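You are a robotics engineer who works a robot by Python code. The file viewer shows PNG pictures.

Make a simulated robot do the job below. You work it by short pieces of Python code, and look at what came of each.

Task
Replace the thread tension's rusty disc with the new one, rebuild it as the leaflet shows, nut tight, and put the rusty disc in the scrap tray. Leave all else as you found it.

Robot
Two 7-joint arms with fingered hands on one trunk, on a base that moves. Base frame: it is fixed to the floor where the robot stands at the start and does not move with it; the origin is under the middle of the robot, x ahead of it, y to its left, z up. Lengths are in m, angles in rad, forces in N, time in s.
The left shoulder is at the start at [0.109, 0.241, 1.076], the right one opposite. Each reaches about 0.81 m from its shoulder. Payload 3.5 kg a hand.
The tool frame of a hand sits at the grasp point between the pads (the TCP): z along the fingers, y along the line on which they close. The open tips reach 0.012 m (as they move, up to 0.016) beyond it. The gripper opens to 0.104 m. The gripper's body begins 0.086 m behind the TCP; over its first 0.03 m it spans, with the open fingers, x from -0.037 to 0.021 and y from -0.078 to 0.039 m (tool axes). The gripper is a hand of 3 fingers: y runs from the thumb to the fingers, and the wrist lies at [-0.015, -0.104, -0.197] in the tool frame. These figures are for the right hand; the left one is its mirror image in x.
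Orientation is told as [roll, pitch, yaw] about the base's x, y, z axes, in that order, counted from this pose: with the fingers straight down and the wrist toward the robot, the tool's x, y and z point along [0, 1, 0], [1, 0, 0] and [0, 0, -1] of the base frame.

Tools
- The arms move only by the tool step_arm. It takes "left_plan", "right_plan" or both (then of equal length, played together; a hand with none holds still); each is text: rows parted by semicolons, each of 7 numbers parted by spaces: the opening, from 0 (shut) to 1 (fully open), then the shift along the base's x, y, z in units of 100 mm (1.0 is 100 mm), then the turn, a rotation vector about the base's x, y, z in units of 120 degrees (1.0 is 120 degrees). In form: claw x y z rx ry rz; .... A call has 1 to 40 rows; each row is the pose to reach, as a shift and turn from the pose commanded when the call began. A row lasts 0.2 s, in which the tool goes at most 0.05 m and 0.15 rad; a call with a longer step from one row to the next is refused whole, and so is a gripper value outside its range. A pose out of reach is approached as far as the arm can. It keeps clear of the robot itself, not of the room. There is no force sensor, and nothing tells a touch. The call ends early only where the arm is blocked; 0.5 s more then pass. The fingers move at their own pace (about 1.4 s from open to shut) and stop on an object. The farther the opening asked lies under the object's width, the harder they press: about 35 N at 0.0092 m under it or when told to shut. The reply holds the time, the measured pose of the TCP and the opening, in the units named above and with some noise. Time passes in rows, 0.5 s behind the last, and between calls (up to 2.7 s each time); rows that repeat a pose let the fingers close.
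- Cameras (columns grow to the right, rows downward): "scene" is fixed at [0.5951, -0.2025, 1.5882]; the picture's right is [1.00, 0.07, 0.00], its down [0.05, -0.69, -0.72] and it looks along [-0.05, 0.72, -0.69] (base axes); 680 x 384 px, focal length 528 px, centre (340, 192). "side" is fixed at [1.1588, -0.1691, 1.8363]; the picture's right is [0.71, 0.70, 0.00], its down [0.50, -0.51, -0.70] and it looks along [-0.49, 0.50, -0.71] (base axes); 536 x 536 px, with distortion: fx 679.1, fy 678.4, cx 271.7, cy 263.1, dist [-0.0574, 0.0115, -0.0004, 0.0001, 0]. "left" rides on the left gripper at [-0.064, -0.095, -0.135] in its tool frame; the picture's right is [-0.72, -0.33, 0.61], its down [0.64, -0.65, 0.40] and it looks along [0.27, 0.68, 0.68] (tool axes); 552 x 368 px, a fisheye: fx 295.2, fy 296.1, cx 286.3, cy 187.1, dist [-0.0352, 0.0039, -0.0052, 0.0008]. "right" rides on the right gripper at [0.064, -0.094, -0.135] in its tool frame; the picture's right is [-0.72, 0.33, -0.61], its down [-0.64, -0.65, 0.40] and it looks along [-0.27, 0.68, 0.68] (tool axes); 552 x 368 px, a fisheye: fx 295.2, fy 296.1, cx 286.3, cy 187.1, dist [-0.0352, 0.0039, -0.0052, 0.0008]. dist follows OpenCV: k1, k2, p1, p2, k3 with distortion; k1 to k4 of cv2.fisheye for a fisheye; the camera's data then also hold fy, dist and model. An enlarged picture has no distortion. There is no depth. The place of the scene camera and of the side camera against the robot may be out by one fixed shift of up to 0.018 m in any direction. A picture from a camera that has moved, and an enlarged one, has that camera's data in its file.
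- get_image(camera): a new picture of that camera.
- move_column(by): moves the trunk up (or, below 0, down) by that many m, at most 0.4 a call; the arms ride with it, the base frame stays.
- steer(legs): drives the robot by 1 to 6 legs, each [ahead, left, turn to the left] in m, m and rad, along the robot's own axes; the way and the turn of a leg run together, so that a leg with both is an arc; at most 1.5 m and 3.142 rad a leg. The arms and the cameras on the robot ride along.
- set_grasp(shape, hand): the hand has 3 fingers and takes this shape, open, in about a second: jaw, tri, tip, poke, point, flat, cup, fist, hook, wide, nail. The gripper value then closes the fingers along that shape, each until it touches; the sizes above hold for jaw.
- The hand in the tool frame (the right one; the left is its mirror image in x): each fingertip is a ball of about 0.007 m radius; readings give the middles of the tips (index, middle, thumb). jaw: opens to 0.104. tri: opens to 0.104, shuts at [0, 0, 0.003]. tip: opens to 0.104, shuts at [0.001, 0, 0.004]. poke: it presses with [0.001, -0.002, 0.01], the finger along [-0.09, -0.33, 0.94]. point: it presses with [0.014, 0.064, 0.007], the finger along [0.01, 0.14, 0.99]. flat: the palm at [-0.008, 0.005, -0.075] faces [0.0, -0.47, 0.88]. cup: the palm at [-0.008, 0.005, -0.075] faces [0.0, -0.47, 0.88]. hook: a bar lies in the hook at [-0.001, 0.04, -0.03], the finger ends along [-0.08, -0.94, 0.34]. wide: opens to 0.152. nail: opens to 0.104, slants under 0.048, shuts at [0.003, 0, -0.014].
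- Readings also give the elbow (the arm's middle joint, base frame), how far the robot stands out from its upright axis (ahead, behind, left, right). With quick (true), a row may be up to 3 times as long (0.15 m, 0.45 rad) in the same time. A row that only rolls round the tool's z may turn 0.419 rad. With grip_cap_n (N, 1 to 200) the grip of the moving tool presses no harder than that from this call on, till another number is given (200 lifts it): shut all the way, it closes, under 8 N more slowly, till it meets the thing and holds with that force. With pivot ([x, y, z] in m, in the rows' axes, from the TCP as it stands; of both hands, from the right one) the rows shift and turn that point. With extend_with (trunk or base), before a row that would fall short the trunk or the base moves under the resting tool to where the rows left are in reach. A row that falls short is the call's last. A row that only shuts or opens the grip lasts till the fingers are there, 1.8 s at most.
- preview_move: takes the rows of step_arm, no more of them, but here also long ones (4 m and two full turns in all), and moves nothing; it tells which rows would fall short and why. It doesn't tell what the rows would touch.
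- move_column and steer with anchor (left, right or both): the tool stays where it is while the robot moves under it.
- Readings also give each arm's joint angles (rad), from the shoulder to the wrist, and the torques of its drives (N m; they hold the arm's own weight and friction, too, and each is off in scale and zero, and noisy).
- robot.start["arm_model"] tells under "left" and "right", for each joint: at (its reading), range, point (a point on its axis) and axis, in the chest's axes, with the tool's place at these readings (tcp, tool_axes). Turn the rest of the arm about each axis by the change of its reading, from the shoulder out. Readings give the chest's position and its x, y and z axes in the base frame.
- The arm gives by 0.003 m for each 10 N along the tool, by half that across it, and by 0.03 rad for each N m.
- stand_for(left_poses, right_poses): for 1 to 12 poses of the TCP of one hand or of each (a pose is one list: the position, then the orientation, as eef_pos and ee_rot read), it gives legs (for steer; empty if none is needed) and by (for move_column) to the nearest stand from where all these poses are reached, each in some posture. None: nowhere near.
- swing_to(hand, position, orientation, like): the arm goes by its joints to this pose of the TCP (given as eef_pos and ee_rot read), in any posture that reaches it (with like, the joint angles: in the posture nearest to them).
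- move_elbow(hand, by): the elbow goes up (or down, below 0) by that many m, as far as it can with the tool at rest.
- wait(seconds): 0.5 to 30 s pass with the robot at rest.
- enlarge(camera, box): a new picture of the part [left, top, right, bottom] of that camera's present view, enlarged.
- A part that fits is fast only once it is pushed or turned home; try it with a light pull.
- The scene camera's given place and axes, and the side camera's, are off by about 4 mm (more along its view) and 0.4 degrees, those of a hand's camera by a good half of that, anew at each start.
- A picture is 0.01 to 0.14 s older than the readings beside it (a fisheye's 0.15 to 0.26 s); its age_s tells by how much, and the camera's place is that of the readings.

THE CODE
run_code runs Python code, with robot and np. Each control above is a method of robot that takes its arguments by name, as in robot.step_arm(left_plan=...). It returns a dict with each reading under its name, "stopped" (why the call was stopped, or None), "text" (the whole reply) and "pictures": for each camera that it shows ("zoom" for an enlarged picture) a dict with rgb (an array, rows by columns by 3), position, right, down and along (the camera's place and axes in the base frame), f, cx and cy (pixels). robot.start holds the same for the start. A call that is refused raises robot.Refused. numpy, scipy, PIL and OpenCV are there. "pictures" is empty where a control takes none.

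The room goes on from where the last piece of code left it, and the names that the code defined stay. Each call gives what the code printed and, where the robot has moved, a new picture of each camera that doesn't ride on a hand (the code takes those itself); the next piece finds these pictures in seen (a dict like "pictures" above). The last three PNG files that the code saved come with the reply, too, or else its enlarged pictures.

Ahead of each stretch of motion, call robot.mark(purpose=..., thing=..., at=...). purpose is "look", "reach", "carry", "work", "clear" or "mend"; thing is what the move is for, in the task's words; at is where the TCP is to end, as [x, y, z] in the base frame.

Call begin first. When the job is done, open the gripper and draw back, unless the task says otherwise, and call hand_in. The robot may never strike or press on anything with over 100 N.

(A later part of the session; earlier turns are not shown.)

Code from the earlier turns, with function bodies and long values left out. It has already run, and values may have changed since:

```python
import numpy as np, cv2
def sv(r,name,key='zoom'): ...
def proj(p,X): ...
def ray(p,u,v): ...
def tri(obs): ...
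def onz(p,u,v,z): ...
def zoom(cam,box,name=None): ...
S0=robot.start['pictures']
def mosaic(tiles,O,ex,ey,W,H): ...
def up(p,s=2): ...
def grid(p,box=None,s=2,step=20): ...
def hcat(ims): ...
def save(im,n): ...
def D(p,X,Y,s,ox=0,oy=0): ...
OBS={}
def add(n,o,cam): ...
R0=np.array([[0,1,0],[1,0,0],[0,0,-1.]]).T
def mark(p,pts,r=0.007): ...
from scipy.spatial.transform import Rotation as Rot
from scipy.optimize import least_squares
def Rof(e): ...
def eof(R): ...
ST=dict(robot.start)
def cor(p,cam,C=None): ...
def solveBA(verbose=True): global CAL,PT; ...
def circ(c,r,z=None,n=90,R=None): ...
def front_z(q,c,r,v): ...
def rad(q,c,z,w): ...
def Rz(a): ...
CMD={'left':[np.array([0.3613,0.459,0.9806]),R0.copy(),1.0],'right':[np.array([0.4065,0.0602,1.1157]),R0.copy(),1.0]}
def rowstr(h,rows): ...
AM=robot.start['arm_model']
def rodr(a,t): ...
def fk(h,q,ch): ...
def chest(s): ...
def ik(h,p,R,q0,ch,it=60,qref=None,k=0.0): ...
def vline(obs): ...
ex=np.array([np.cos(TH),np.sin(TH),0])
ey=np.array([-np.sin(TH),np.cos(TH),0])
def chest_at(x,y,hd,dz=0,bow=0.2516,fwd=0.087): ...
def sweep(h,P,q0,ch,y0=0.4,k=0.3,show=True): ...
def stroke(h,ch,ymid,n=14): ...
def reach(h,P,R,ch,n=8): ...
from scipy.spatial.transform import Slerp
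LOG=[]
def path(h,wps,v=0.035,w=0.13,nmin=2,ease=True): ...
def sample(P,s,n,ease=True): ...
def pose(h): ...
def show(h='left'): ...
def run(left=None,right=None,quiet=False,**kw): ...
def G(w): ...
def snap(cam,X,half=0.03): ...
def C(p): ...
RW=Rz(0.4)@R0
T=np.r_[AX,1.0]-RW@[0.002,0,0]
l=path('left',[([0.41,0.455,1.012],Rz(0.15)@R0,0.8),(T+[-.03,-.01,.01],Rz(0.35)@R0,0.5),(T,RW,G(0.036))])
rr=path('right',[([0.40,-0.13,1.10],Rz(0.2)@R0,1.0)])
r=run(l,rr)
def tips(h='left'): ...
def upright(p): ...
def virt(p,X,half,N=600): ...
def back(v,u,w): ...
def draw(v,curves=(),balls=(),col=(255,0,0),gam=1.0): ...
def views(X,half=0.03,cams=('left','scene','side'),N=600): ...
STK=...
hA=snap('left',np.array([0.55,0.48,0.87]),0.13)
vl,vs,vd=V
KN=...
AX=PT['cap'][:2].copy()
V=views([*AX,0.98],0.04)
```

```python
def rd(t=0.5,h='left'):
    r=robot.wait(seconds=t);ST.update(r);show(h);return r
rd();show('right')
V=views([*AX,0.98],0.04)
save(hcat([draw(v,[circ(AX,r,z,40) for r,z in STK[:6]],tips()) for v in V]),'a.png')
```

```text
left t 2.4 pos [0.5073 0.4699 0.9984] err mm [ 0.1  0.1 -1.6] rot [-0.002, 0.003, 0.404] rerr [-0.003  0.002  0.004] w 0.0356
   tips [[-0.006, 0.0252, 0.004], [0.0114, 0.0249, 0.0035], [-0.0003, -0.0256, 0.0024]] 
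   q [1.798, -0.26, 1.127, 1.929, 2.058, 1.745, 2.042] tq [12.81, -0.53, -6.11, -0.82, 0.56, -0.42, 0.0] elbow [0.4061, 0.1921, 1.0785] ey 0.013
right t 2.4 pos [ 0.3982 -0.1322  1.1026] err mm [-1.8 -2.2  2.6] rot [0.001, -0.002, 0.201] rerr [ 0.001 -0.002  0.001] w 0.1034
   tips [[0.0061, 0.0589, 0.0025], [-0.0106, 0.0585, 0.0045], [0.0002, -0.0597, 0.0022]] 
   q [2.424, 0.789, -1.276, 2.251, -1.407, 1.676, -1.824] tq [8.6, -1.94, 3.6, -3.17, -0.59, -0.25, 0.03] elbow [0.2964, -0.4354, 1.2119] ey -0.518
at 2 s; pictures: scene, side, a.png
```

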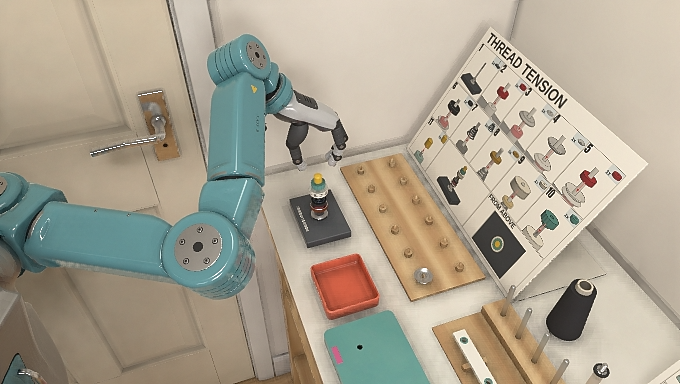

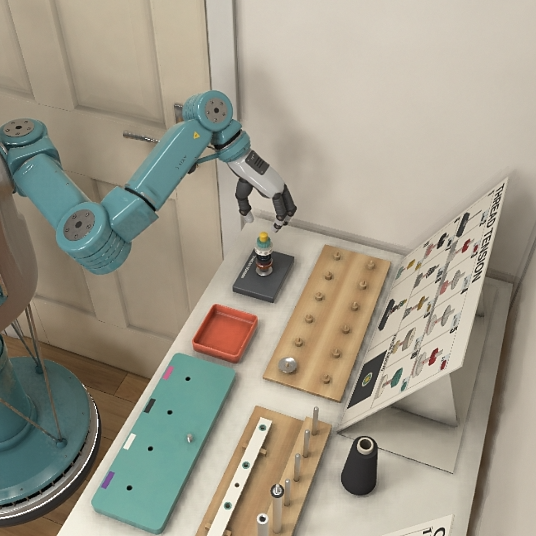

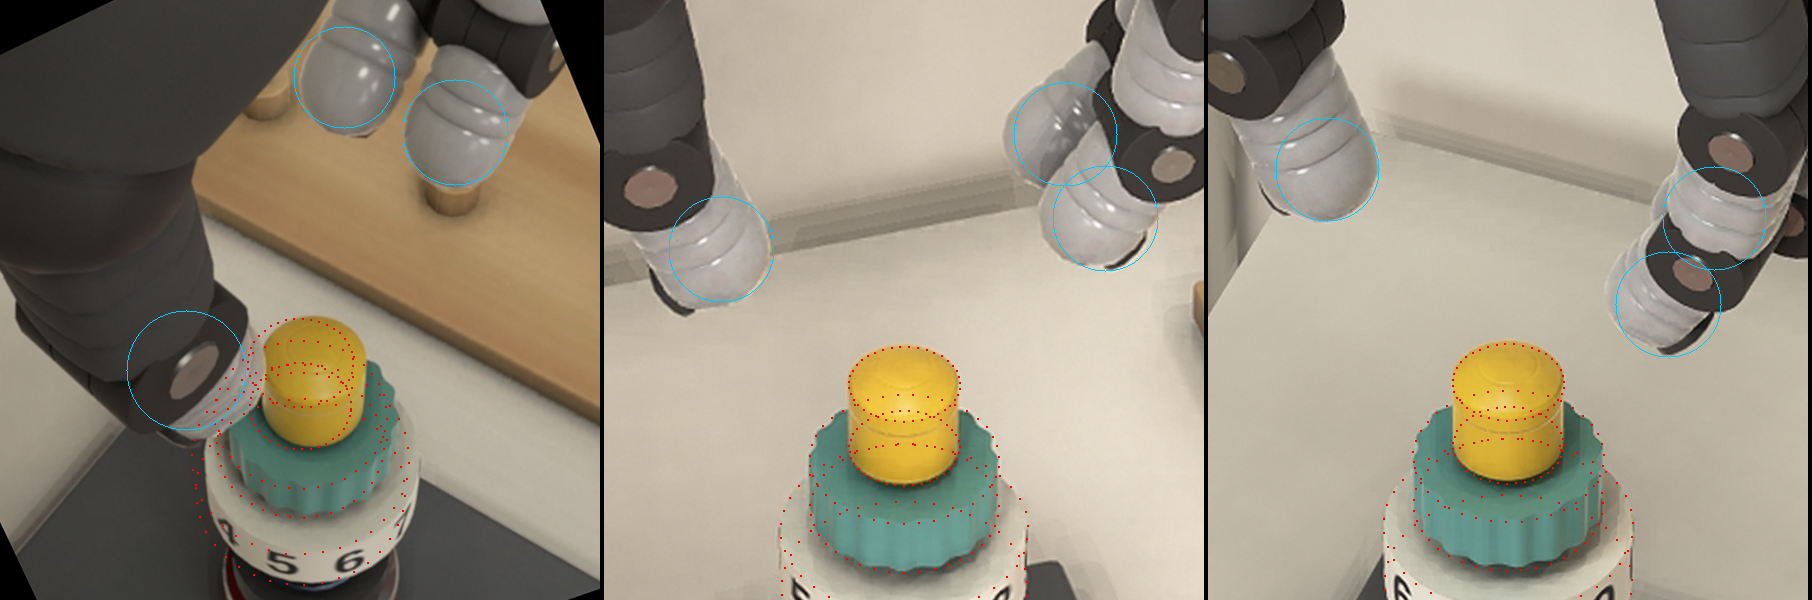

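```python
from scipy.ndimage import map_coordinates,gaussian_filter
for n in OBS: OBS[n]=[o for o in OBS[n] if o[1] is not hA]
KN=KN[:7]
# profiles: (r,z) from top to bottom, z relative to the part's underside
SH={'cap':[(0.0037,.0142),(.0075,.0118),(.0075,0)],
    'nut':[(.0127,.013),(.0127,.004),(.007,.004),(.007,0)],
    'dial':[(.017,.0108),(.017,0)],
    'brass':[(.011,.004),(.011,0)],
    'black':[(.014,.0066),(.014,0)],
    'felt':[(.0107,.0065),(.0107,0)],
    'flange':[(.016,.0036),(.016,0)],
    'peg':[(.0013,.0078),(.0025,.004),(.0025,0),(.0069,0),(.0069,-.0092)]}
def inside(prof,P,eps=0.00015):
    r=np.hypot(P[...,0],P[...,1]);z=P[...,2];m=np.zeros(r.shape,bool)
    for (r1,z1),(r2,z2) in zip(prof,prof[1:]):
        if z1-z2>1e-6: m|=(z<z1-eps*(z1==prof[0][1]))&(z>=z2)&(r<r2+(r1-r2)*(z-z2)/(z1-z2)-eps)
    return m
def edgepts(prof,camL,n=72,skip=()):
    P=[];Tn=[];t=np.linspace(0,2*np.pi,n,endpoint=False)
    for i,(r,z) in enumerate(prof):
        if i in skip: continue
        k=max(1,int(round(0.012/max(r,.002))));tt=t[::min(k,4)]
        P.append(np.stack([r*np.cos(tt),r*np.sin(tt),z+0*tt],1));Tn.append(np.stack([-np.sin(tt),np.cos(tt),0*tt],1))
    az=np.arctan2(camL[1],camL[0]);d=np.hypot(*camL[:2])
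    for (r1,z1),(r2,z2) in zip(prof,prof[1:]):
        if z1-z2>0.002:
            for sg in(1,-1):
                c=(r1+(r2-r1)/(z2-z1)*(camL[2]-z1))/d
                if abs(c)>=1: continue
                a=az+sg*np.arccos(c);f=np.linspace(.1,.9,max(2,int((z1-z2)/0.001)))
                A=np.array([r1*np.cos(a),r1*np.sin(a),z1]);B=np.array([r2*np.cos(a),r2*np.sin(a),z2])
                P.append(A+f[:,None]*(B-A));Tn.append(np.tile((B-A)/np.linalg.norm(B-A),(len(f),1)))
    P=np.vstack(P);Tn=np.vstack(Tn);dd=camL-P;dd/=np.linalg.norm(dd,axis=1)[:,None]
    vis=~inside(prof,P[:,None]+dd[:,None]*np.linspace(.0005,.04,60)[None,:,None]).any(1)
    return P[vis],Tn[vis]
def fingerballs(h):
    p,R=pose(h);out=[]
    for i,t in enumerate(ST[h+'_fingertips']):
        t=np.array(t);s=1 if i<2 else -1;o=max(0,(0.06-abs(t[1]))/0.035)
        k1=t+[0,s*0.008*o,-0.014];k2=k1+[0,s*0.005*o,-0.025];rr=(.0072,.0085,.010) if i<2 else (.008,.0105,.0125)
        for f in np.linspace(0,1,5):
            out.append((p+R@(t+f*(k1-t)),rr[0]+f*(rr[1]-rr[0])));out.append((p+R@(k1+f*(k2-k1)),rr[1]+f*(rr[2]-rr[1])))
    return out
def visible(P,cam,occ,balls):
    dd=cam-P;dd/=np.linalg.norm(dd,axis=1)[:,None];ok=np.ones(len(P),bool)
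    for c,r in balls:
        w=c-P;t=np.maximum((w*dd).sum(1),0);ok&=np.linalg.norm(w-t[:,None]*dd,axis=1)>r+0.0004
    for prof,c in occ:
        ok&=~inside(prof,P[:,None]-c+dd[:,None]*np.linspace(.0005,.08,120)[None,:,None],-0.0003).any(1)
    return ok
def fit(V,prof,c0,occ=(),hands=('left',),tilt=False,Rp=None,srch=(0.0018,0.001,0.0006,0.0004),skip=(),prior=(0.003,0.003,0.003),per=True,label=''):
    prof=SH[prof] if isinstance(prof,str) else prof
    occ=[(SH[a] if isinstance(a,str) else a,np.array(b)) for a,b in occ]
    balls=sum([fingerballs(h) for h in hands],[]);c0=np.array(c0,float);Rp=np.eye(3) if Rp is None else Rp
    for v in V:
        if 'sm' not in v: v['sm']=gaussian_filter(255*(v['rgb']/255.)**0.7,(1.5,1.5,0))
    def solve(Vs,x,pr,tl):
        for s in srch:
            R=Rp@Rot.from_rotvec([x[3],x[4],0]).as_matrix();c=c0+x[:3];E=[]
            for v in Vs:
                P,Tn=edgepts(prof,R.T@(v['position']-c),skip=skip);W=c+P@R.T;ok=visible(W,v['position'],occ,balls);P,Tn,W=P[ok],Tn[ok],W[ok]
                if len(P)<3: continue
                u=proj(v,W);t=proj(v,W+1e-4*Tn@R.T)-u;t/=np.linalg.norm(t,axis=1)[:,None];nn=np.stack([-t[:,1],t[:,0]],1)
                k=v['f']/np.linalg.norm(c-v['position']);o=np.arange(-s*k-1,s*k+1.01,0.5)
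                prf=0
                for a in(-3,0,3):
                    Q=u[:,None]+o[None,:,None]*nn[:,None]+a*t[:,None]
                    prf=prf+np.stack([map_coordinates(v['sm'][...,j],[Q[...,1],Q[...,0]],order=1,mode='nearest') for j in range(3)],-1)/3
                g=np.linalg.norm(np.gradient(prf,axis=1),axis=2);gw=g*np.exp(-0.5*(o/(s*k))**2);j=gw.argmax(1)
                gm=g[np.arange(len(j)),j];good=(j>0)&(j<len(o)-1)&(gm>0.35)
                E.append((v,P[good],(u+o[j][:,None]*nn)[good],nn[good],k,np.sqrt(np.clip(gm[good]/2,0.15,1))))
            def res(x):
                R=Rp@Rot.from_rotvec([x[3],x[4],0]).as_matrix()
                return np.concatenate([((proj(v,c0+x[:3]+P@R.T)-q)*nn).sum(1)/k/0.00015*w for v,P,q,nn,k,w in E if len(P)]+[x[:3]/pr,x[3:]/(0.1 if tl else 1e-5)])
            x=least_squares(res,x,loss='cauchy',x_scale=[1e-3]*3+[.05]*2).x
        r=res(x)[:-5];return x,(np.abs(r)<1.5).mean() if len(r) else 0,len(r)
    x,fr,n=solve(V,np.zeros(5),np.array(prior),tilt);c=c0+x[:3];R=Rp@Rot.from_rotvec([x[3],x[4],0]).as_matrix()
    out=dict(c=c,R=R,prof=prof,occ=occ,balls=balls,off={})
    txt=''
    if per:
        Rp=R;c0=c
        for v in V:
            xx,f2,n2=solve([v],np.zeros(5),np.array([.002]*3),False);d=xx[:3];out['off'][v['cam']]=(d@v['right'],d@v['down'])
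            txt+=' %s(%.2f,%.2f|%d%% %d)'%(v['cam'],1e3*d@v['right'],1e3*d@v['down'],100*f2,n2)
    print(label,'c',np.round(c*1000,2),'axis',np.round(R[:,2],3) if tilt else '','inl %d%%'%(100*fr),txt)
    return out
def curves(v,f):
    P,_=edgepts(f['prof'],f['R'].T@(v['position']-f['c']),n=48);W=f['c']+P@f['R'].T
    return W[visible(W,v['position'],f['occ'],f['balls'])]
def pic(V,fits,name='a.png',balls=(),gam=0.8):
    save(hcat([draw(v,[curves(v,f) for f in fits],balls,col=(255,0,255),gam=gam) for v in V]),name)
V=views([*AX,0.95],0.03)
Z=dict(cap=.9536,nut=.9386,dial=.9278)
fc=fit(V,'cap',[*AX,Z['cap']],label='cap',skip=(0,))
fn=fit(V,'nut',[*AX,Z['nut']],occ=[('cap',fc['c'])],label='nut')
fd=fit(V,'dial',[*AX,Z['dial']],occ=[('cap',fc['c']),('nut',fn['c'])],label='dial')
pic(V,[fc,fn,fd])
PV={}
for n in['N2','N3','N4','F2','F3','F4']:
    W=views(PT[n]-[0,0,.006],0.016);f=fit(W,'peg',PT[n]-[0,0,.0078],label=n);PV[n]=(W,f)
pic(PV['N3'][0],[PV['N3'][1]],'b.png')
```

```text
cap c [506.39 470.97 953.4 ] axis  inl 93%  left(2.02,-0.13|88% 75) scene(-0.01,0.08|100% 78) side(0.03,-0.11|100% 78)
nut c [506.5  470.78 938.64] axis  inl 78%  left(1.19,-0.22|70% 90) scene(-0.08,0.09|81% 113) side(0.05,-0.09|84% 113)
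dial c [506.38 470.97 927.59] axis  inl 89%  left(2.01,-0.13|94% 100) scene(-0.00,0.21|96% 110) side(0.05,-0.05|96% 110)
N2 c [624.26 499.92 866.69] axis  inl 86%  left(1.41,-0.87|93% 123) scene(0.07,0.18|89% 126) side(-0.00,-0.01|85% 126)
N3 c [647.86 446.08 867.85] axis  inl 75%  left(0.01,-0.65|89% 127) scene(-0.47,0.42|92% 126) side(0.07,0.06|85% 128)
N4 c [670.56 393.57 866.96] axis  inl 85%  left(0.03,-1.79|86% 125) scene(-0.00,0.16|88% 127) side(0.05,-0.04|89% 129)
F2 c [688.68 527.15 867.78] axis  inl 78%  left(0.05,-0.11|89% 121) scene(-0.45,0.36|87% 124) side(0.05,-0.00|89% 125)
F3 c [711.53 474.37 867.26] axis  inl 79%  left(0.03,-0.90|89% 123) scene(-0.20,0.32|88% 127) side(0.08,0.01|88% 126)
F4 c [734.47 421.68 866.75] axis  inl 84%  left(-0.10,-1.61|91% 123) scene(0.07,0.17|89% 123) side(-0.01,-0.03|84% 129)
at 2 s; pictures: a.png, b.png
```

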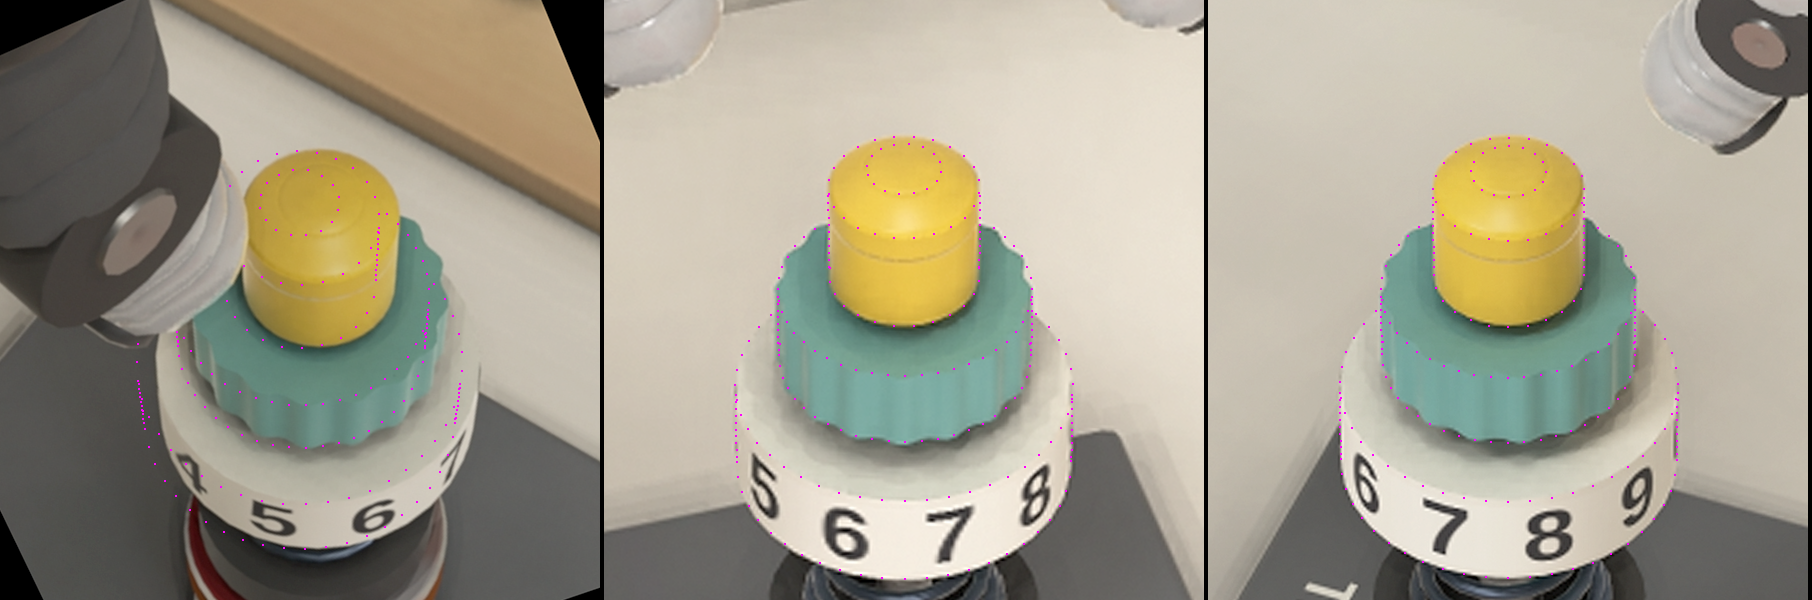

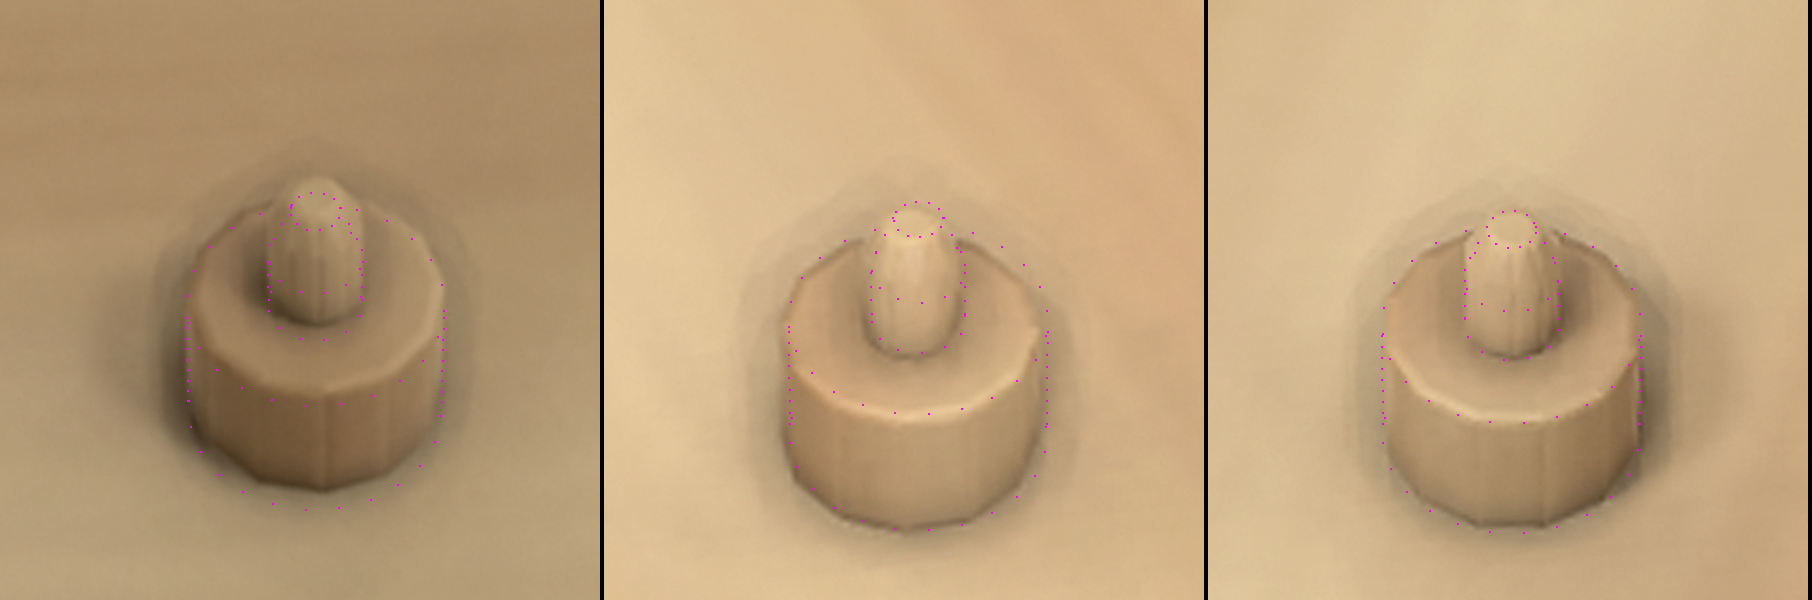

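```python
def addfit(V,f,name,dz,replace=()):
    for v in V:
        if v['cam'] in replace: OBS[name]=[o for o in OBS.get(name,[]) if o[0]!=v['cam']]
        a,b=f['off'][v['cam']];X=f['c']+a*v['right']+b*v['down']+[0,0,dz]
        add(name,back(v,*proj(v,X)[0]),v['cam'])
for n,(W,f) in PV.items(): addfit(W,f,n,.0078,('scene','side'))
addfit(V,fd,'dial',0)
for n in['N1','F1','N0','F0','F5']:
    W=views(PT[n]-[0,0,.006],0.016,('scene','side'));f=fit(W,'peg',PT[n]-[0,0,.0078],label=n);addfit(W,f,n,.0078,('scene','side'))
VT=views([*AX,0.98],0.04);vl,vs,vd=VT;tp=tips()
KN+=[('left',)+back(vl,459,133)+(tp[0],),('left',)+back(vl,350,82)+(tp[1],),('scene',)+back(vs,718-604,254)+(tp[2],),('scene',)+back(vs,1093-604,213)+(tp[0],),('scene',)+back(vs,1056-604,135)+(tp[1],),('side',)+back(vd,1327-1208,168)+(tp[2],),('side',)+back(vd,1658-1208,298)+(tp[0],)]
solveBA()
AX=PT['dial'][:2].copy()
V=views([*AX,0.975],0.04);fd=fit(V,'dial',PT['dial'],label='dial',occ=[('nut',PT['dial']+[0,0,.011])]);pic(V,[fd],balls=tips())
```

```text
N1 c [601.18 553.02 866.74] axis  inl 86%  scene(0.03,0.27|92% 126) side(-0.02,0.07|87% 124)
F1 c [665.17 580.89 866.66] axis  inl 86%  scene(0.01,0.18|84% 126) side(0.01,-0.08|85% 127)
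N0 c [578.16 605.99 866.8 ] axis  inl 88%  scene(0.03,0.13|91% 126) side(0.00,-0.09|90% 126)
F0 c [642.12 633.95 866.73] axis  inl 84%  scene(0.07,0.13|82% 124) side(0.02,-0.13|81% 125)
F5 c [757.55 368.57 866.8 ] axis  inl 85%  scene(0.06,0.17|92% 128) side(-0.02,0.04|87% 129)
F3 left [-0.26 -0.58]
N4 right [1.92 0.16]
N4 left [-0.04  0.65]
N5 right [0.15 1.54]
F4 right [-0.32 -0.56]
F5 left [-0.76 -1.12]
pC right [ 0.75 -0.84]
pD right [-1.27  1.27]
dial left [-0.63  0.12]
KN side [-0.26  0.05]
KN side [-0.33 -0.93]
KN side [-0.94 -0.66]
KN scene [ 0.35 -0.16]
KN scene [-0.13 -0.3 ]
KN side [ 0.64 -0.68]
KN side [-0.56  0.41]
KN left [ 0.12 -0.17]
KN left [-0.42 -0.21]
KN scene [-0.37 -0.26]
KN scene [0.67 1.03]
KN scene [0.24 0.3 ]
KN side [-0.86 -0.03]
KN side [0.21 0.55]
scene [-0.0011 -0.0058 -0.0046  0.0001 -0.0009  0.0039]
side [-0.0023 -0.0029 -0.0079 -0.0013 -0.0054 -0.0022]
left [ 0.0034  0.0022 -0.0015 -0.002   0.0047  0.0025]
right [-0.0034 -0.0012 -0.0014 -0.0014  0.0005  0.0014]
N0 [0.5795 0.6068 0.8744]
F0 [0.6437 0.6349 0.8744]
N1 [0.6026 0.5535 0.8743]
F1 [0.6668 0.5816 0.8744]
N2 [0.6258 0.5003 0.8744]
F2 [0.6899 0.5286 0.8744]
N3 [0.649  0.447  0.8744]
F3 [0.7131 0.4753 0.8743]
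bNf [0.5358 0.62   0.857 ]
bFf [0.663  0.6759 0.857 ]
N4 [0.6721 0.394  0.8743]
N5 [0.695  0.3409 0.8745]
F4 [0.7364 0.4218 0.8744]
F5 [0.7594 0.3687 0.8743]
bFn [0.8028 0.3552 0.8575]
bNn [0.6751 0.3    0.8571]
cap [0.5073 0.4714 0.9678]
pA [0.4457 0.5087 0.8667]
pB [0.522  0.5422 0.8667]
pC [0.5688 0.4347 0.8665]
pD [0.493  0.4011 0.8669]
dial [0.5074 0.4713 0.9274]
dial c [507.52 470.94 926.26] axis  inl 72%  left(0.09,-0.57|87% 100) scene(-0.17,0.64|81% 95) side(0.09,0.31|80% 92)
at 2 s; pictures: a.png
```

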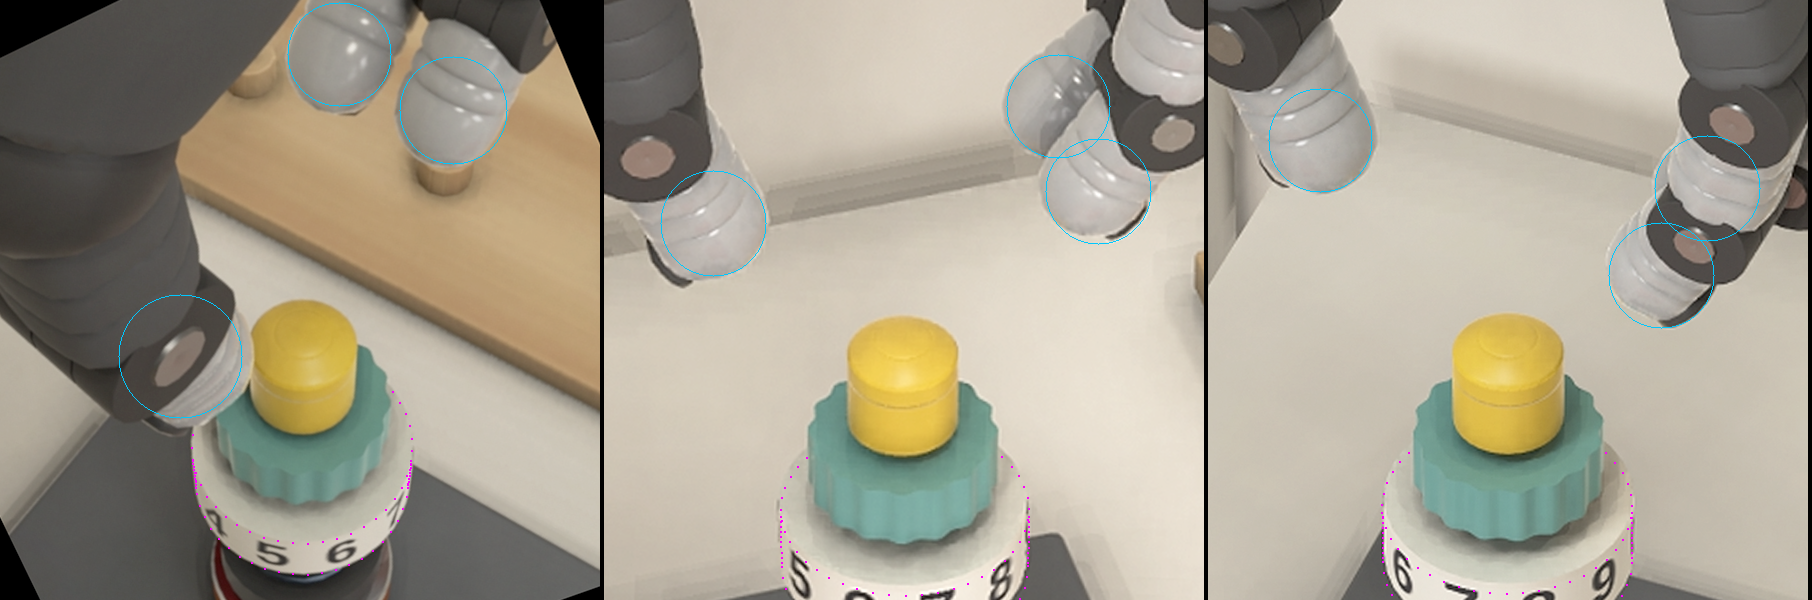

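```python
_ep=visible
def tcp_for(c,R=RW,off=(0.0025,0.001,0.0035)): return np.array(c)-R@np.array(off)
def hold(h,g=None,n=1):
    p,R,g0=CMD[h];return [(p,R,g0 if g is None else g)]*n
T=tcp_for([*AX,0.9615])
robot.mark(purpose='reach',thing='yellow cap',at=list(T))
l=path('left',[(T,RW,G(0.026))],v=0.012)
run(l+[(T,RW,G(0.026)),(T,RW,0.0)],grip_cap_n=15);rd()
V=views([*AX,0.955],0.03)
fc=fit(V,'cap',[*AX,.9533],label='cap',skip=(0,));fd=fit(V,'dial',PT['dial'],label='dial',occ=[('nut',PT['dial']+[0,0,.011])]);pic(V,[fc,fd],balls=tips())
def intool(c,h='left'):
    p,R=pose(h);return R.T@(c-p)
print(intool(fc['c']))
```

```text
left t 4.9 pos [0.5079 0.4685 0.9656] err mm [ 0.4 -0.1  0.6] rot [-0.002, 0.003, 0.404] rerr [-0.003  0.002  0.004] w 0.0066
   tips [[-0.0069, 0.011, 0.0039], [0.0108, 0.0085, 0.0043], [-0.0004, -0.0122, 0.0027]] 
   q [1.635, -0.239, 1.079, 1.972, 2.201, 1.794, 2.084] tq [12.58, 0.22, -5.4, -0.05, 0.61, -0.57, -0.1] elbow [0.405, 0.1932, 1.0329] ey 0.014
left t 5.5 pos [0.5077 0.4686 0.9653] err mm [0.2 0.  0.3] rot [-0.002, 0.003, 0.404] rerr [-0.003  0.002  0.004] w 0.0072
   tips [[-0.0068, 0.0094, 0.0034], [0.011, 0.0095, 0.0033], [0.0004, -0.0121, 0.0027]] 
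   q [1.635, -0.241, 1.08, 1.972, 2.203, 1.792, 2.084] tq [13.88, 0.62, -5.89, -0.17, 0.77, -0.62, -0.12] elbow [0.4065, 0.1911, 1.0332] ey 0.012
cap c [507.52 471.12 953.74] axis  inl 97%  left(0.05,0.23|90% 21) scene(-0.21,0.03|96% 26) side(0.14,-0.03|96% 25)
dial c [507.33 471.21 927.76] axis  inl 88%  left(0.20,0.00|96% 80) scene(-0.18,-0.08|97% 96) side(0.17,-0.02|92% 99)
[0.00240889 0.00085768 0.01155145]
at 6 s; pictures: scene, side, a.png
```

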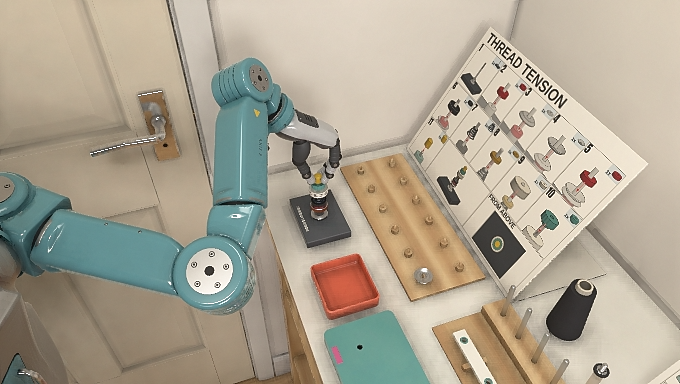

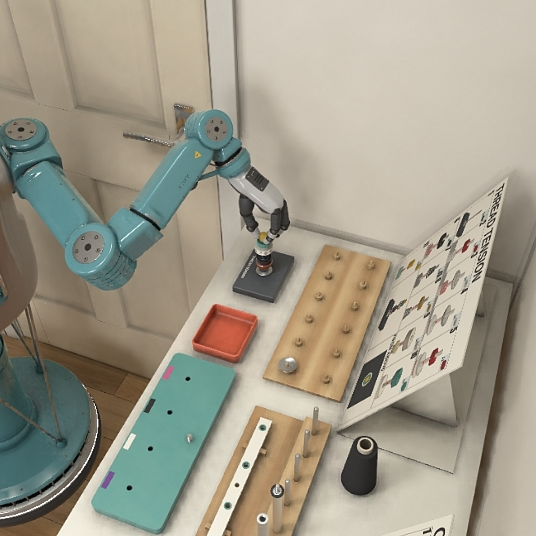

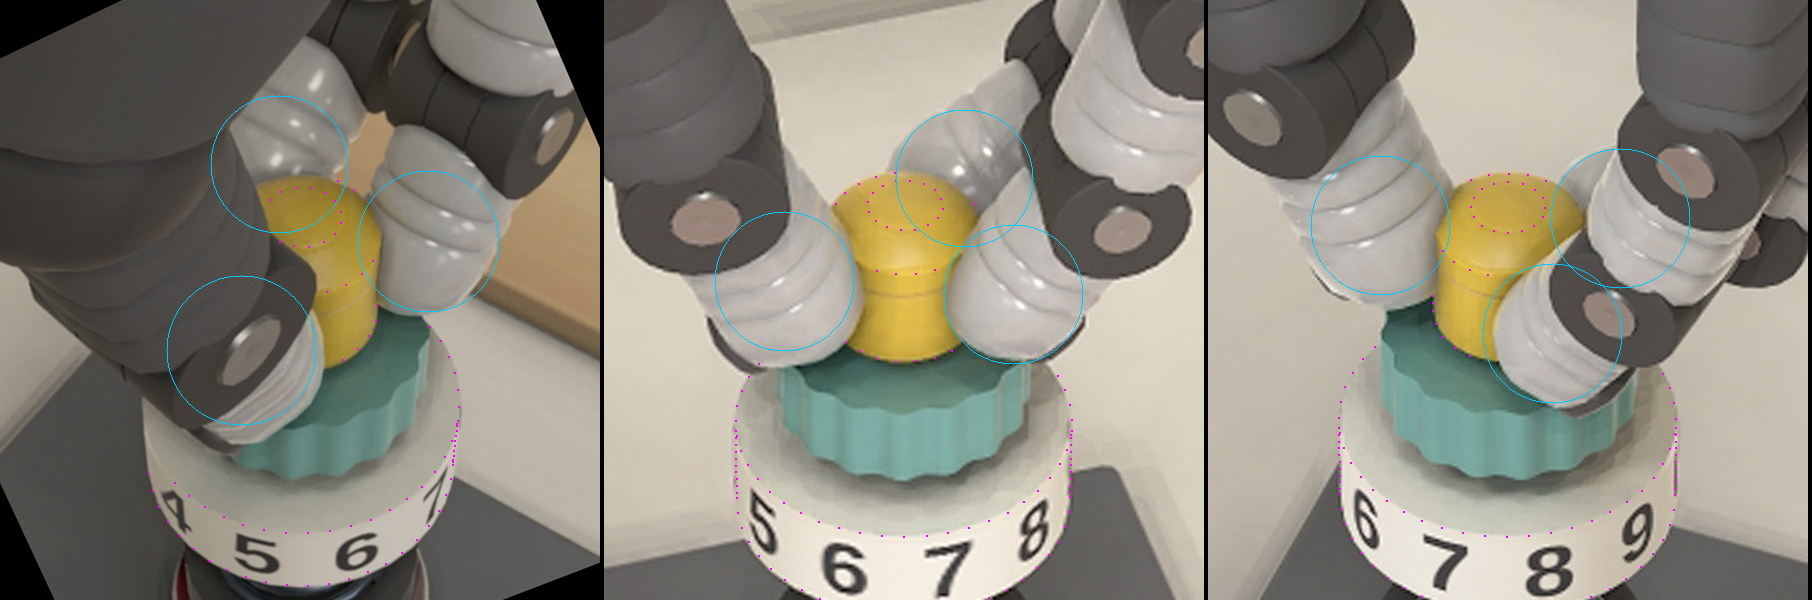

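```python
T2=T+[0,0,0.026]
robot.mark(purpose='work',thing='pull the yellow cap off the stud',at=list(T2))
run([(T+[0,0,z],RW,0) for z in(.002,.004,.007,.011,.016,.022,.026)]);rd()
V=views([*AX,0.968],0.035)
p,R=pose('left')
fc=fit(V,'cap',p+R@[0.0024,0.0009,0.0115],label='cap',skip=(0,));fd=fit(V,'nut',PT['dial']+[0,0,.011],label='nut');pic(V,[fc,fd])
print(intool(fc['c']))
```

```text
left t 7.8 pos [0.5072 0.469  0.992 ] err mm [-0.3  0.4  1. ] rot [0.0, 0.003, 0.404] rerr [-0.001  0.003  0.004] w 0.0066
   tips [[-0.0055, 0.01, 0.0037], [0.012, 0.0091, 0.0034], [-0.001, -0.0095, 0.0032]] 
   q [1.532, -0.115, 0.874, 1.939, 2.318, 1.979, 2.224] tq [13.55, 1.21, -4.18, -0.19, 0.61, -0.36, -0.03] elbow [0.4042, 0.2254, 1.0084] ey 0.044
left t 8.3 pos [0.5074 0.469  0.992 ] err mm [-0.1  0.4  1. ] rot [-0.002, 0.003, 0.404] rerr [-0.003  0.002  0.004] w 0.0066
   tips [[-0.0055, 0.01, 0.0037], [0.0115, 0.0091, 0.0039], [0.0008, -0.0109, 0.0028]] 
   q [1.534, -0.115, 0.876, 1.939, 2.318, 1.979, 2.224] tq [13.71, 0.27, -4.41, 0.21, 0.52, -0.42, -0.09] elbow [0.4042, 0.2254, 1.0084] ey 0.044
cap c [507.9  472.76 980.28] axis  inl 79%  left(-0.17,-0.26|78% 14) scene(0.17,0.02|100% 21) side(-0.19,-0.03|100% 22)
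nut c [506.85 472.03 937.7 ] axis  inl 79%  left(-0.34,-0.11|76% 104) scene(0.23,-0.01|90% 126) side(-0.17,0.01|87% 128)
[0.00328597 0.00197128 0.01170623]
at 8 s; pictures: scene, side, a.png
```

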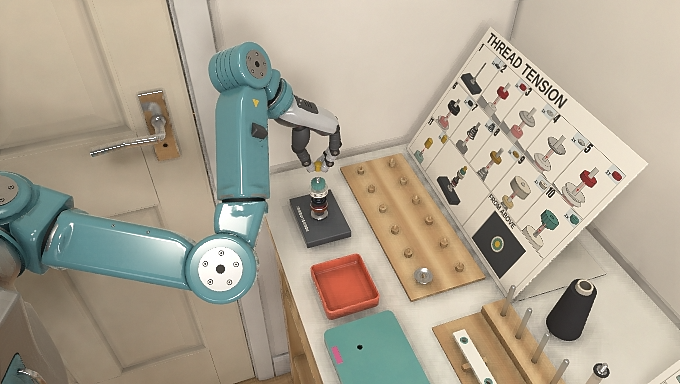

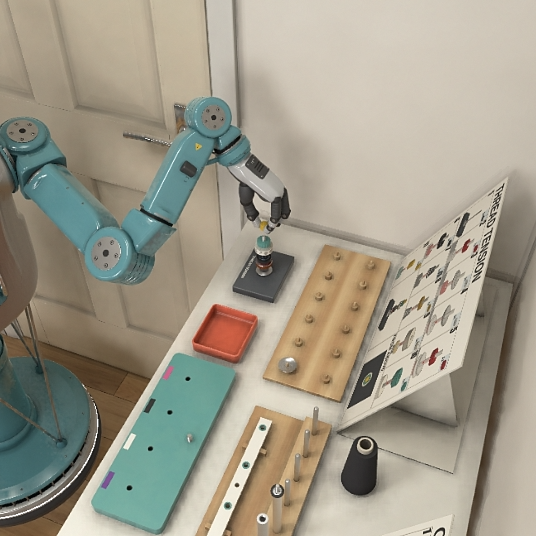

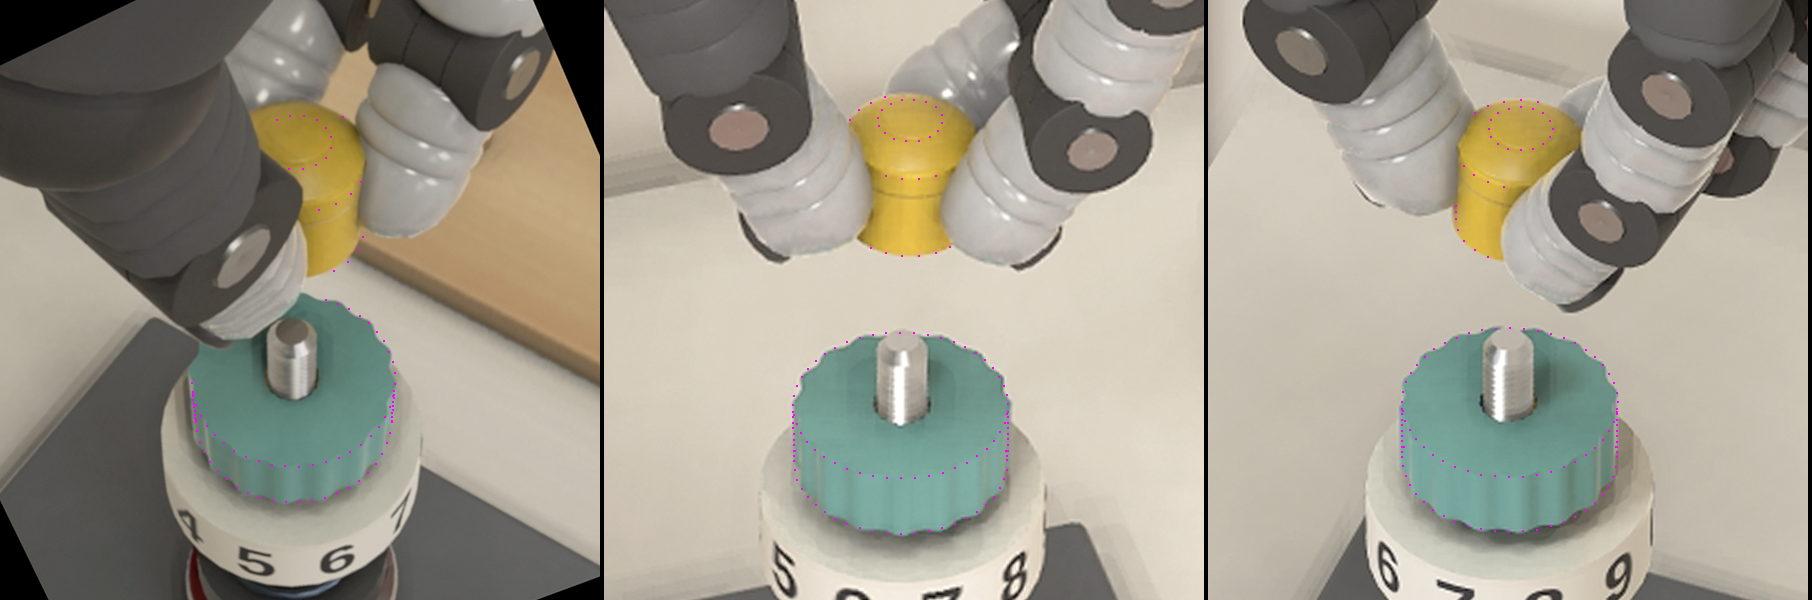

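```python
fc=fit(V,'cap',fc['c'],label='cap',tilt=True)
STUDP=[(.0019,0),(.003,-.0015),(.003,-.008)]
fs=fit(V,STUDP,[*AX,.961],label='stud',skip=(2,))
def family(h,P,R,q0,ch=None):
    ch=ch or chest(ST);lo,hi=AM[h]['range'].T
    q,e,pts=ik(h,np.array(P),R,q0,ch,100);out=[(q,pts)]
    if e>1e-3: return []
    for sg in(1,-1):
        qq=q.copy();prev=None
        for i in range(80):
            pp,RR,pts,ax=fk(h,qq,ch);J=np.vstack([np.cross(ax,pp-pts).T,ax.T]);nv=np.linalg.svd(J)[2][-1]
            nv=nv*np.sign(nv[2])*sg if prev is None else nv*np.sign(nv@prev);prev=nv
            qn=qq+0.06*nv
            if (qn<lo+.02).any() or (qn>hi-.02).any():break
            qq,e,pts=ik(h,np.array(P),R,qn,ch,5);out.append((qq,pts))
    return out
for n in['N1','N2','N3','N4','F1','F2','F3','F4']:
  for yaw in (0.4,):
    F=family('left',PT[n]+[0,0,0.002],Rz(yaw)@R0,ST['left_joint angles'])
    if not F: print(n,'none');continue
    q,pts=min(F,key=lambda a:a[1][3][2]);print(n,yaw,'lowest elbow',pts[3].round(3),'ex %.3f ey %.3f'%(pts[3]@ex,pts[3]@ey),q.round(2),'max ey %.2f'%max(a[1][3]@ey for a in F))
for z in(0.95,0.9):
  for yaw in(-2,-1.5,-1,-.5,0,0.4,0.8,1.2):
    F=family('left',[*AX,z],Rz(yaw)@R0,[2.1,0,1.7,1.8,1.8,1.6,1.4+yaw*.7])
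    if not F: print(yaw,'none');continue
    q,pts=min(F,key=lambda a:a[1][3][2]);print(z,yaw,'lowest elbow',pts[3].round(3),'ex %.3f ey %.3f'%(pts[3]@ex,pts[3]@ey),q.round(2),'max ey %.2f'%max(a[1][3]@ey for a in F))
```

```text
cap c [507.38 472.85 979.99] axis [0.063 0.039 0.997] inl 86%  left(0.03,-0.19|87% 33) scene(-0.03,0.05|91% 45) side(-0.17,-0.01|88% 44)
stud c [506.86 472.03 960.9 ] axis  inl 90%  left(-0.12,-0.08|93% 31) scene(0.21,0.05|84% 45) side(-0.13,0.02|95% 44)
N1 0.4 lowest elbow [0.365 0.323 0.937] ex 0.464 ey 0.150 [1.25 0.21 0.79 1.37 2.84 1.62 2.61] max ey 0.19
N2 0.4 lowest elbow [0.365 0.297 0.925] ex 0.453 ey 0.126 [1.21 0.13 0.67 1.43 2.84 1.63 2.74] max ey 0.14
N3 0.4 lowest elbow [0.364 0.278 0.917] ex 0.445 ey 0.108 [1.18 0.08 0.53 1.45 2.84 1.63 2.9 ] max ey 0.11
N4 0.4 lowest elbow [0.369 0.246 0.921] ex 0.437 ey 0.077 [ 1.2  -0.02  0.47  1.42  2.76  1.6   2.98] max ey 0.08
F1 0.4 lowest elbow [0.372 0.367 0.996] ex 0.488 ey 0.187 [1.44 0.37 0.7  0.83 2.84 1.34 2.73] max ey 0.20
F2 0.4 lowest elbow [0.38  0.337 0.983] ex 0.484 ey 0.157 [1.41 0.28 0.61 0.92 2.84 1.37 2.84] max ey 0.16
F3 0.4 lowest elbow [0.386 0.313 0.977] ex 0.479 ey 0.132 [1.39 0.2  0.5  0.94 2.84 1.38 2.97] max ey 0.13
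F4 0.4 lowest elbow [0.399 0.266 0.993] ex 0.472 ey 0.084 [1.47 0.03 0.66 0.9  2.59 1.31 2.98] max ey 0.09
0.95 -2 lowest elbow [0.365 0.366 1.178] ex 0.481 ey 0.189 [2.27 0.36 2.33 0.74 0.8  1.99 0.34] max ey 0.21
0.95 -1.5 lowest elbow [0.38  0.333 1.175] ex 0.482 ey 0.153 [2.21 0.22 1.92 1.04 1.34 1.98 0.53] max ey 0.23
0.95 -1 lowest elbow [0.395 0.296 1.16 ] ex 0.481 ey 0.113 [2.12 0.09 1.69 1.36 1.69 1.97 0.8 ] max ey 0.24
0.95 -0.5 lowest elbow [0.409 0.257 1.113] ex 0.478 ey 0.071 [ 1.93 -0.04  1.46  1.65  2.04  1.99  1.18] max ey 0.25
0.95 0 lowest elbow [0.409 0.23  1.034] ex 0.467 ey 0.047 [ 1.64 -0.12  1.16  1.87  2.34  1.99  1.73] max ey 0.20
0.95 0.4 lowest elbow [0.391 0.232 0.966] ex 0.451 ey 0.055 [ 1.39 -0.1   0.88  1.98  2.46  1.97  2.28] max ey 0.16
0.95 0.8 lowest elbow [0.369 0.252 0.921] ex 0.439 ey 0.083 [ 1.2  -0.01  0.62  2.    2.43  1.98  2.81] max ey 0.08
0.95 1.2 lowest elbow [0.388 0.154 0.995] ex 0.417 ey -0.015 [ 1.48 -0.36  0.91  1.92  1.85  1.53  2.97] max ey -0.01
0.9 -2 lowest elbow [0.383 0.352 1.142] ex 0.492 ey 0.169 [2.11 0.3  2.13 0.79 1.04 1.98 0.22] max ey 0.20
0.9 -1.5 lowest elbow [0.393 0.328 1.136] ex 0.491 ey 0.143 [2.06 0.2  1.86 1.07 1.48 1.98 0.46] max ey 0.22
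0.9 -1 lowest elbow [0.404 0.295 1.117] ex 0.489 ey 0.108 [1.97 0.09 1.68 1.39 1.83 1.98 0.75] max ey 0.24
0.9 -0.5 lowest elbow [0.412 0.256 1.071] ex 0.480 ey 0.070 [ 1.79 -0.04  1.47  1.68  2.18  1.98  1.16] max ey 0.25
0.9 0 lowest elbow [0.397 0.23  0.984] ex 0.457 ey 0.052 [ 1.47 -0.12  1.16  1.9   2.52  1.97  1.78] max ey 0.23
0.9 0.4 lowest elbow [0.353 0.255 0.898] ex 0.426 ey 0.092 [ 1.12 -0.02  0.79  2.01  2.74  1.98  2.48] max ey 0.17
0.9 0.8 lowest elbow [0.372 0.151 1.199] ex 0.402 ey -0.011 [ 2.3  -0.38  2.02  2.02  1.86  0.73  2.1 ] max ey 0.12
0.9 1.2 lowest elbow [0.359 0.149 1.223] ex 0.388 ey -0.008 [ 2.41 -0.38  2.2   1.95  1.26  0.42  2.97] max ey -0.01
at 8 s; pictures: none, as the robot has not moved
```

```python
PEGZ=0.8666
def peg(n): return np.r_[PT[n][:2],PEGZ]
def Rfix(ax,k=1.0):
    """rotation that stands the axis upright"""
    w=np.cross(ax,[0,0,1.]);return Rot.from_rotvec(k*w).as_matrix()
def arc(h,T,R,g,zc,v=0.04,lead=0.25,g0=None):
    """rise, cross at height zc and come down on T"""
    p0,Rs,gs=CMD[h];T=np.array(T);d=np.linalg.norm((T-p0)[:2]);n=40;P=[CMD[h]]
    c1=np.r_[p0[:2]+lead*(T-p0)[:2]*(zc-p0[2]<0.015),p0[2]+(zc-p0[2])*1.33];c2=np.r_[T[:2],T[2]+(zc-T[2])*1.33]
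    if zc-T[2]<0.015: c2[:2]=T[:2]-lead*(T-p0)[:2]
    sl=Slerp([0,1],Rot.from_matrix(np.array([Rs,R])));w=[]
    for t in np.linspace(0,1,n+1)[1:]:
        s=np.clip((t-.12)/.7,0,1);s=s*s*(3-2*s)
        w.append(((1-t)**3*p0+3*t*(1-t)**2*c1+3*t*t*(1-t)*c2+t**3*T,sl(s).as_matrix(),gs+(g-gs)*s))
    return path(h,w,v=v)
HELD={}
def held_from(f,h='left'):
    p,R=pose(h);HELD[h]=(R.T@(f['c']-p),R.T@f['R'][:,2]);print('  in tool',np.round(HELD[h][0]*1000,2),np.round(HELD[h][1],3))
def held_now(h='left'):
    p,R=pose(h);return p+R@HELD[h][0],Rfix(R@HELD[h][1]).T
held_from(fc)
Rp=Rfix(RW@HELD['left'][1],0.8)@RW
T=peg('F1')+[0,0,0.012]-Rp@HELD['left'][0]
robot.mark(purpose='carry',thing='yellow cap to a peg of the parts board',at=list(T-[0,0,.011]))
l=arc('left',T,Rp,0,0.985);print(np.round([a[0] for a in l],3))
run(l);rd()
def look_peg(part,n,half=0.028,tilt=True,skip=(),h='left',cams=('left','scene','side')):
    c,Rr=held_now(h);V=views(peg(n)+[0,0,0.012],half,cams)
    f=fit(V,part,c,Rp=Rr,tilt=tilt,label='part',skip=skip,hands=(h,));fp=fit(V,'peg',peg(n),occ=[(f['prof'],f['c'])],label='peg',prior=(.002,.002,.0005),hands=(h,))
    pic(V,[f,fp]);held_from(f,h);d=f['c']-fp['c'];print('  part-peg mm',np.round(d*1000,2));return V,f,fp,d
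V,f,fp,d=look_peg('cap','F1')
```

```text
in tool [ 3.57  1.53 12.  ] [ 0.009  0.07  -0.997]
[[0.528 0.482 0.99 ]
 [0.551 0.498 0.99 ]
 [0.579 0.518 0.988]
 [0.61  0.539 0.983]
 [0.638 0.558 0.967]
 [0.657 0.571 0.942]
 [0.664 0.576 0.915]
 [0.666 0.577 0.89 ]]
left t 10.4 pos [0.6659 0.5769 0.8926] err mm [-0.3 -0.5  2.1] rot [0.005, -0.055, 0.4] rerr [-0.002  0.     0.   ] w 0.0071
   tips [[-0.0055, 0.01, 0.0037], [0.0108, 0.0092, 0.0028], [0.0002, -0.0106, 0.0026]] 
   q [1.553, 0.215, 1.023, 0.97, 2.548, 1.299, 2.532] tq [15.05, 1.29, -3.46, 2.19, 0.54, -0.65, -0.11] elbow [0.3954, 0.3276, 1.012] ey 0.141
left t 10.9 pos [0.6658 0.5768 0.8928] err mm [-0.4 -0.6  2.3] rot [0.005, -0.055, 0.4] rerr [-0.002  0.     0.   ] w 0.0071
   tips [[-0.0055, 0.01, 0.0037], [0.0108, 0.0092, 0.0028], [-0.0018, -0.0113, 0.0013]] 
   q [1.552, 0.213, 1.023, 0.972, 2.548, 1.299, 2.531] tq [15.41, 1.45, -3.71, 2.42, 0.47, -0.57, -0.07] elbow [0.3909, 0.3279, 1.0109] ey 0.144
part c [666.57 580.81 882.75] axis [-0.007 -0.007  1.   ] inl 89%  left(0.01,-0.02|96% 27) scene(-0.42,0.23|91% 46) side(0.04,0.02|97% 49)
peg c [666.87 581.5  866.65] axis  inl 78%  left(0.93,0.41|91% 37) scene(-0.11,0.03|82% 123) side(0.03,-0.00|86% 90)
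  in tool [ 3.34  1.72 10.17] [ 0.001  0.046 -0.999]
  part-peg mm [-0.3 -0.7 16.1]
at 11 s; pictures: scene, side, a.png
```

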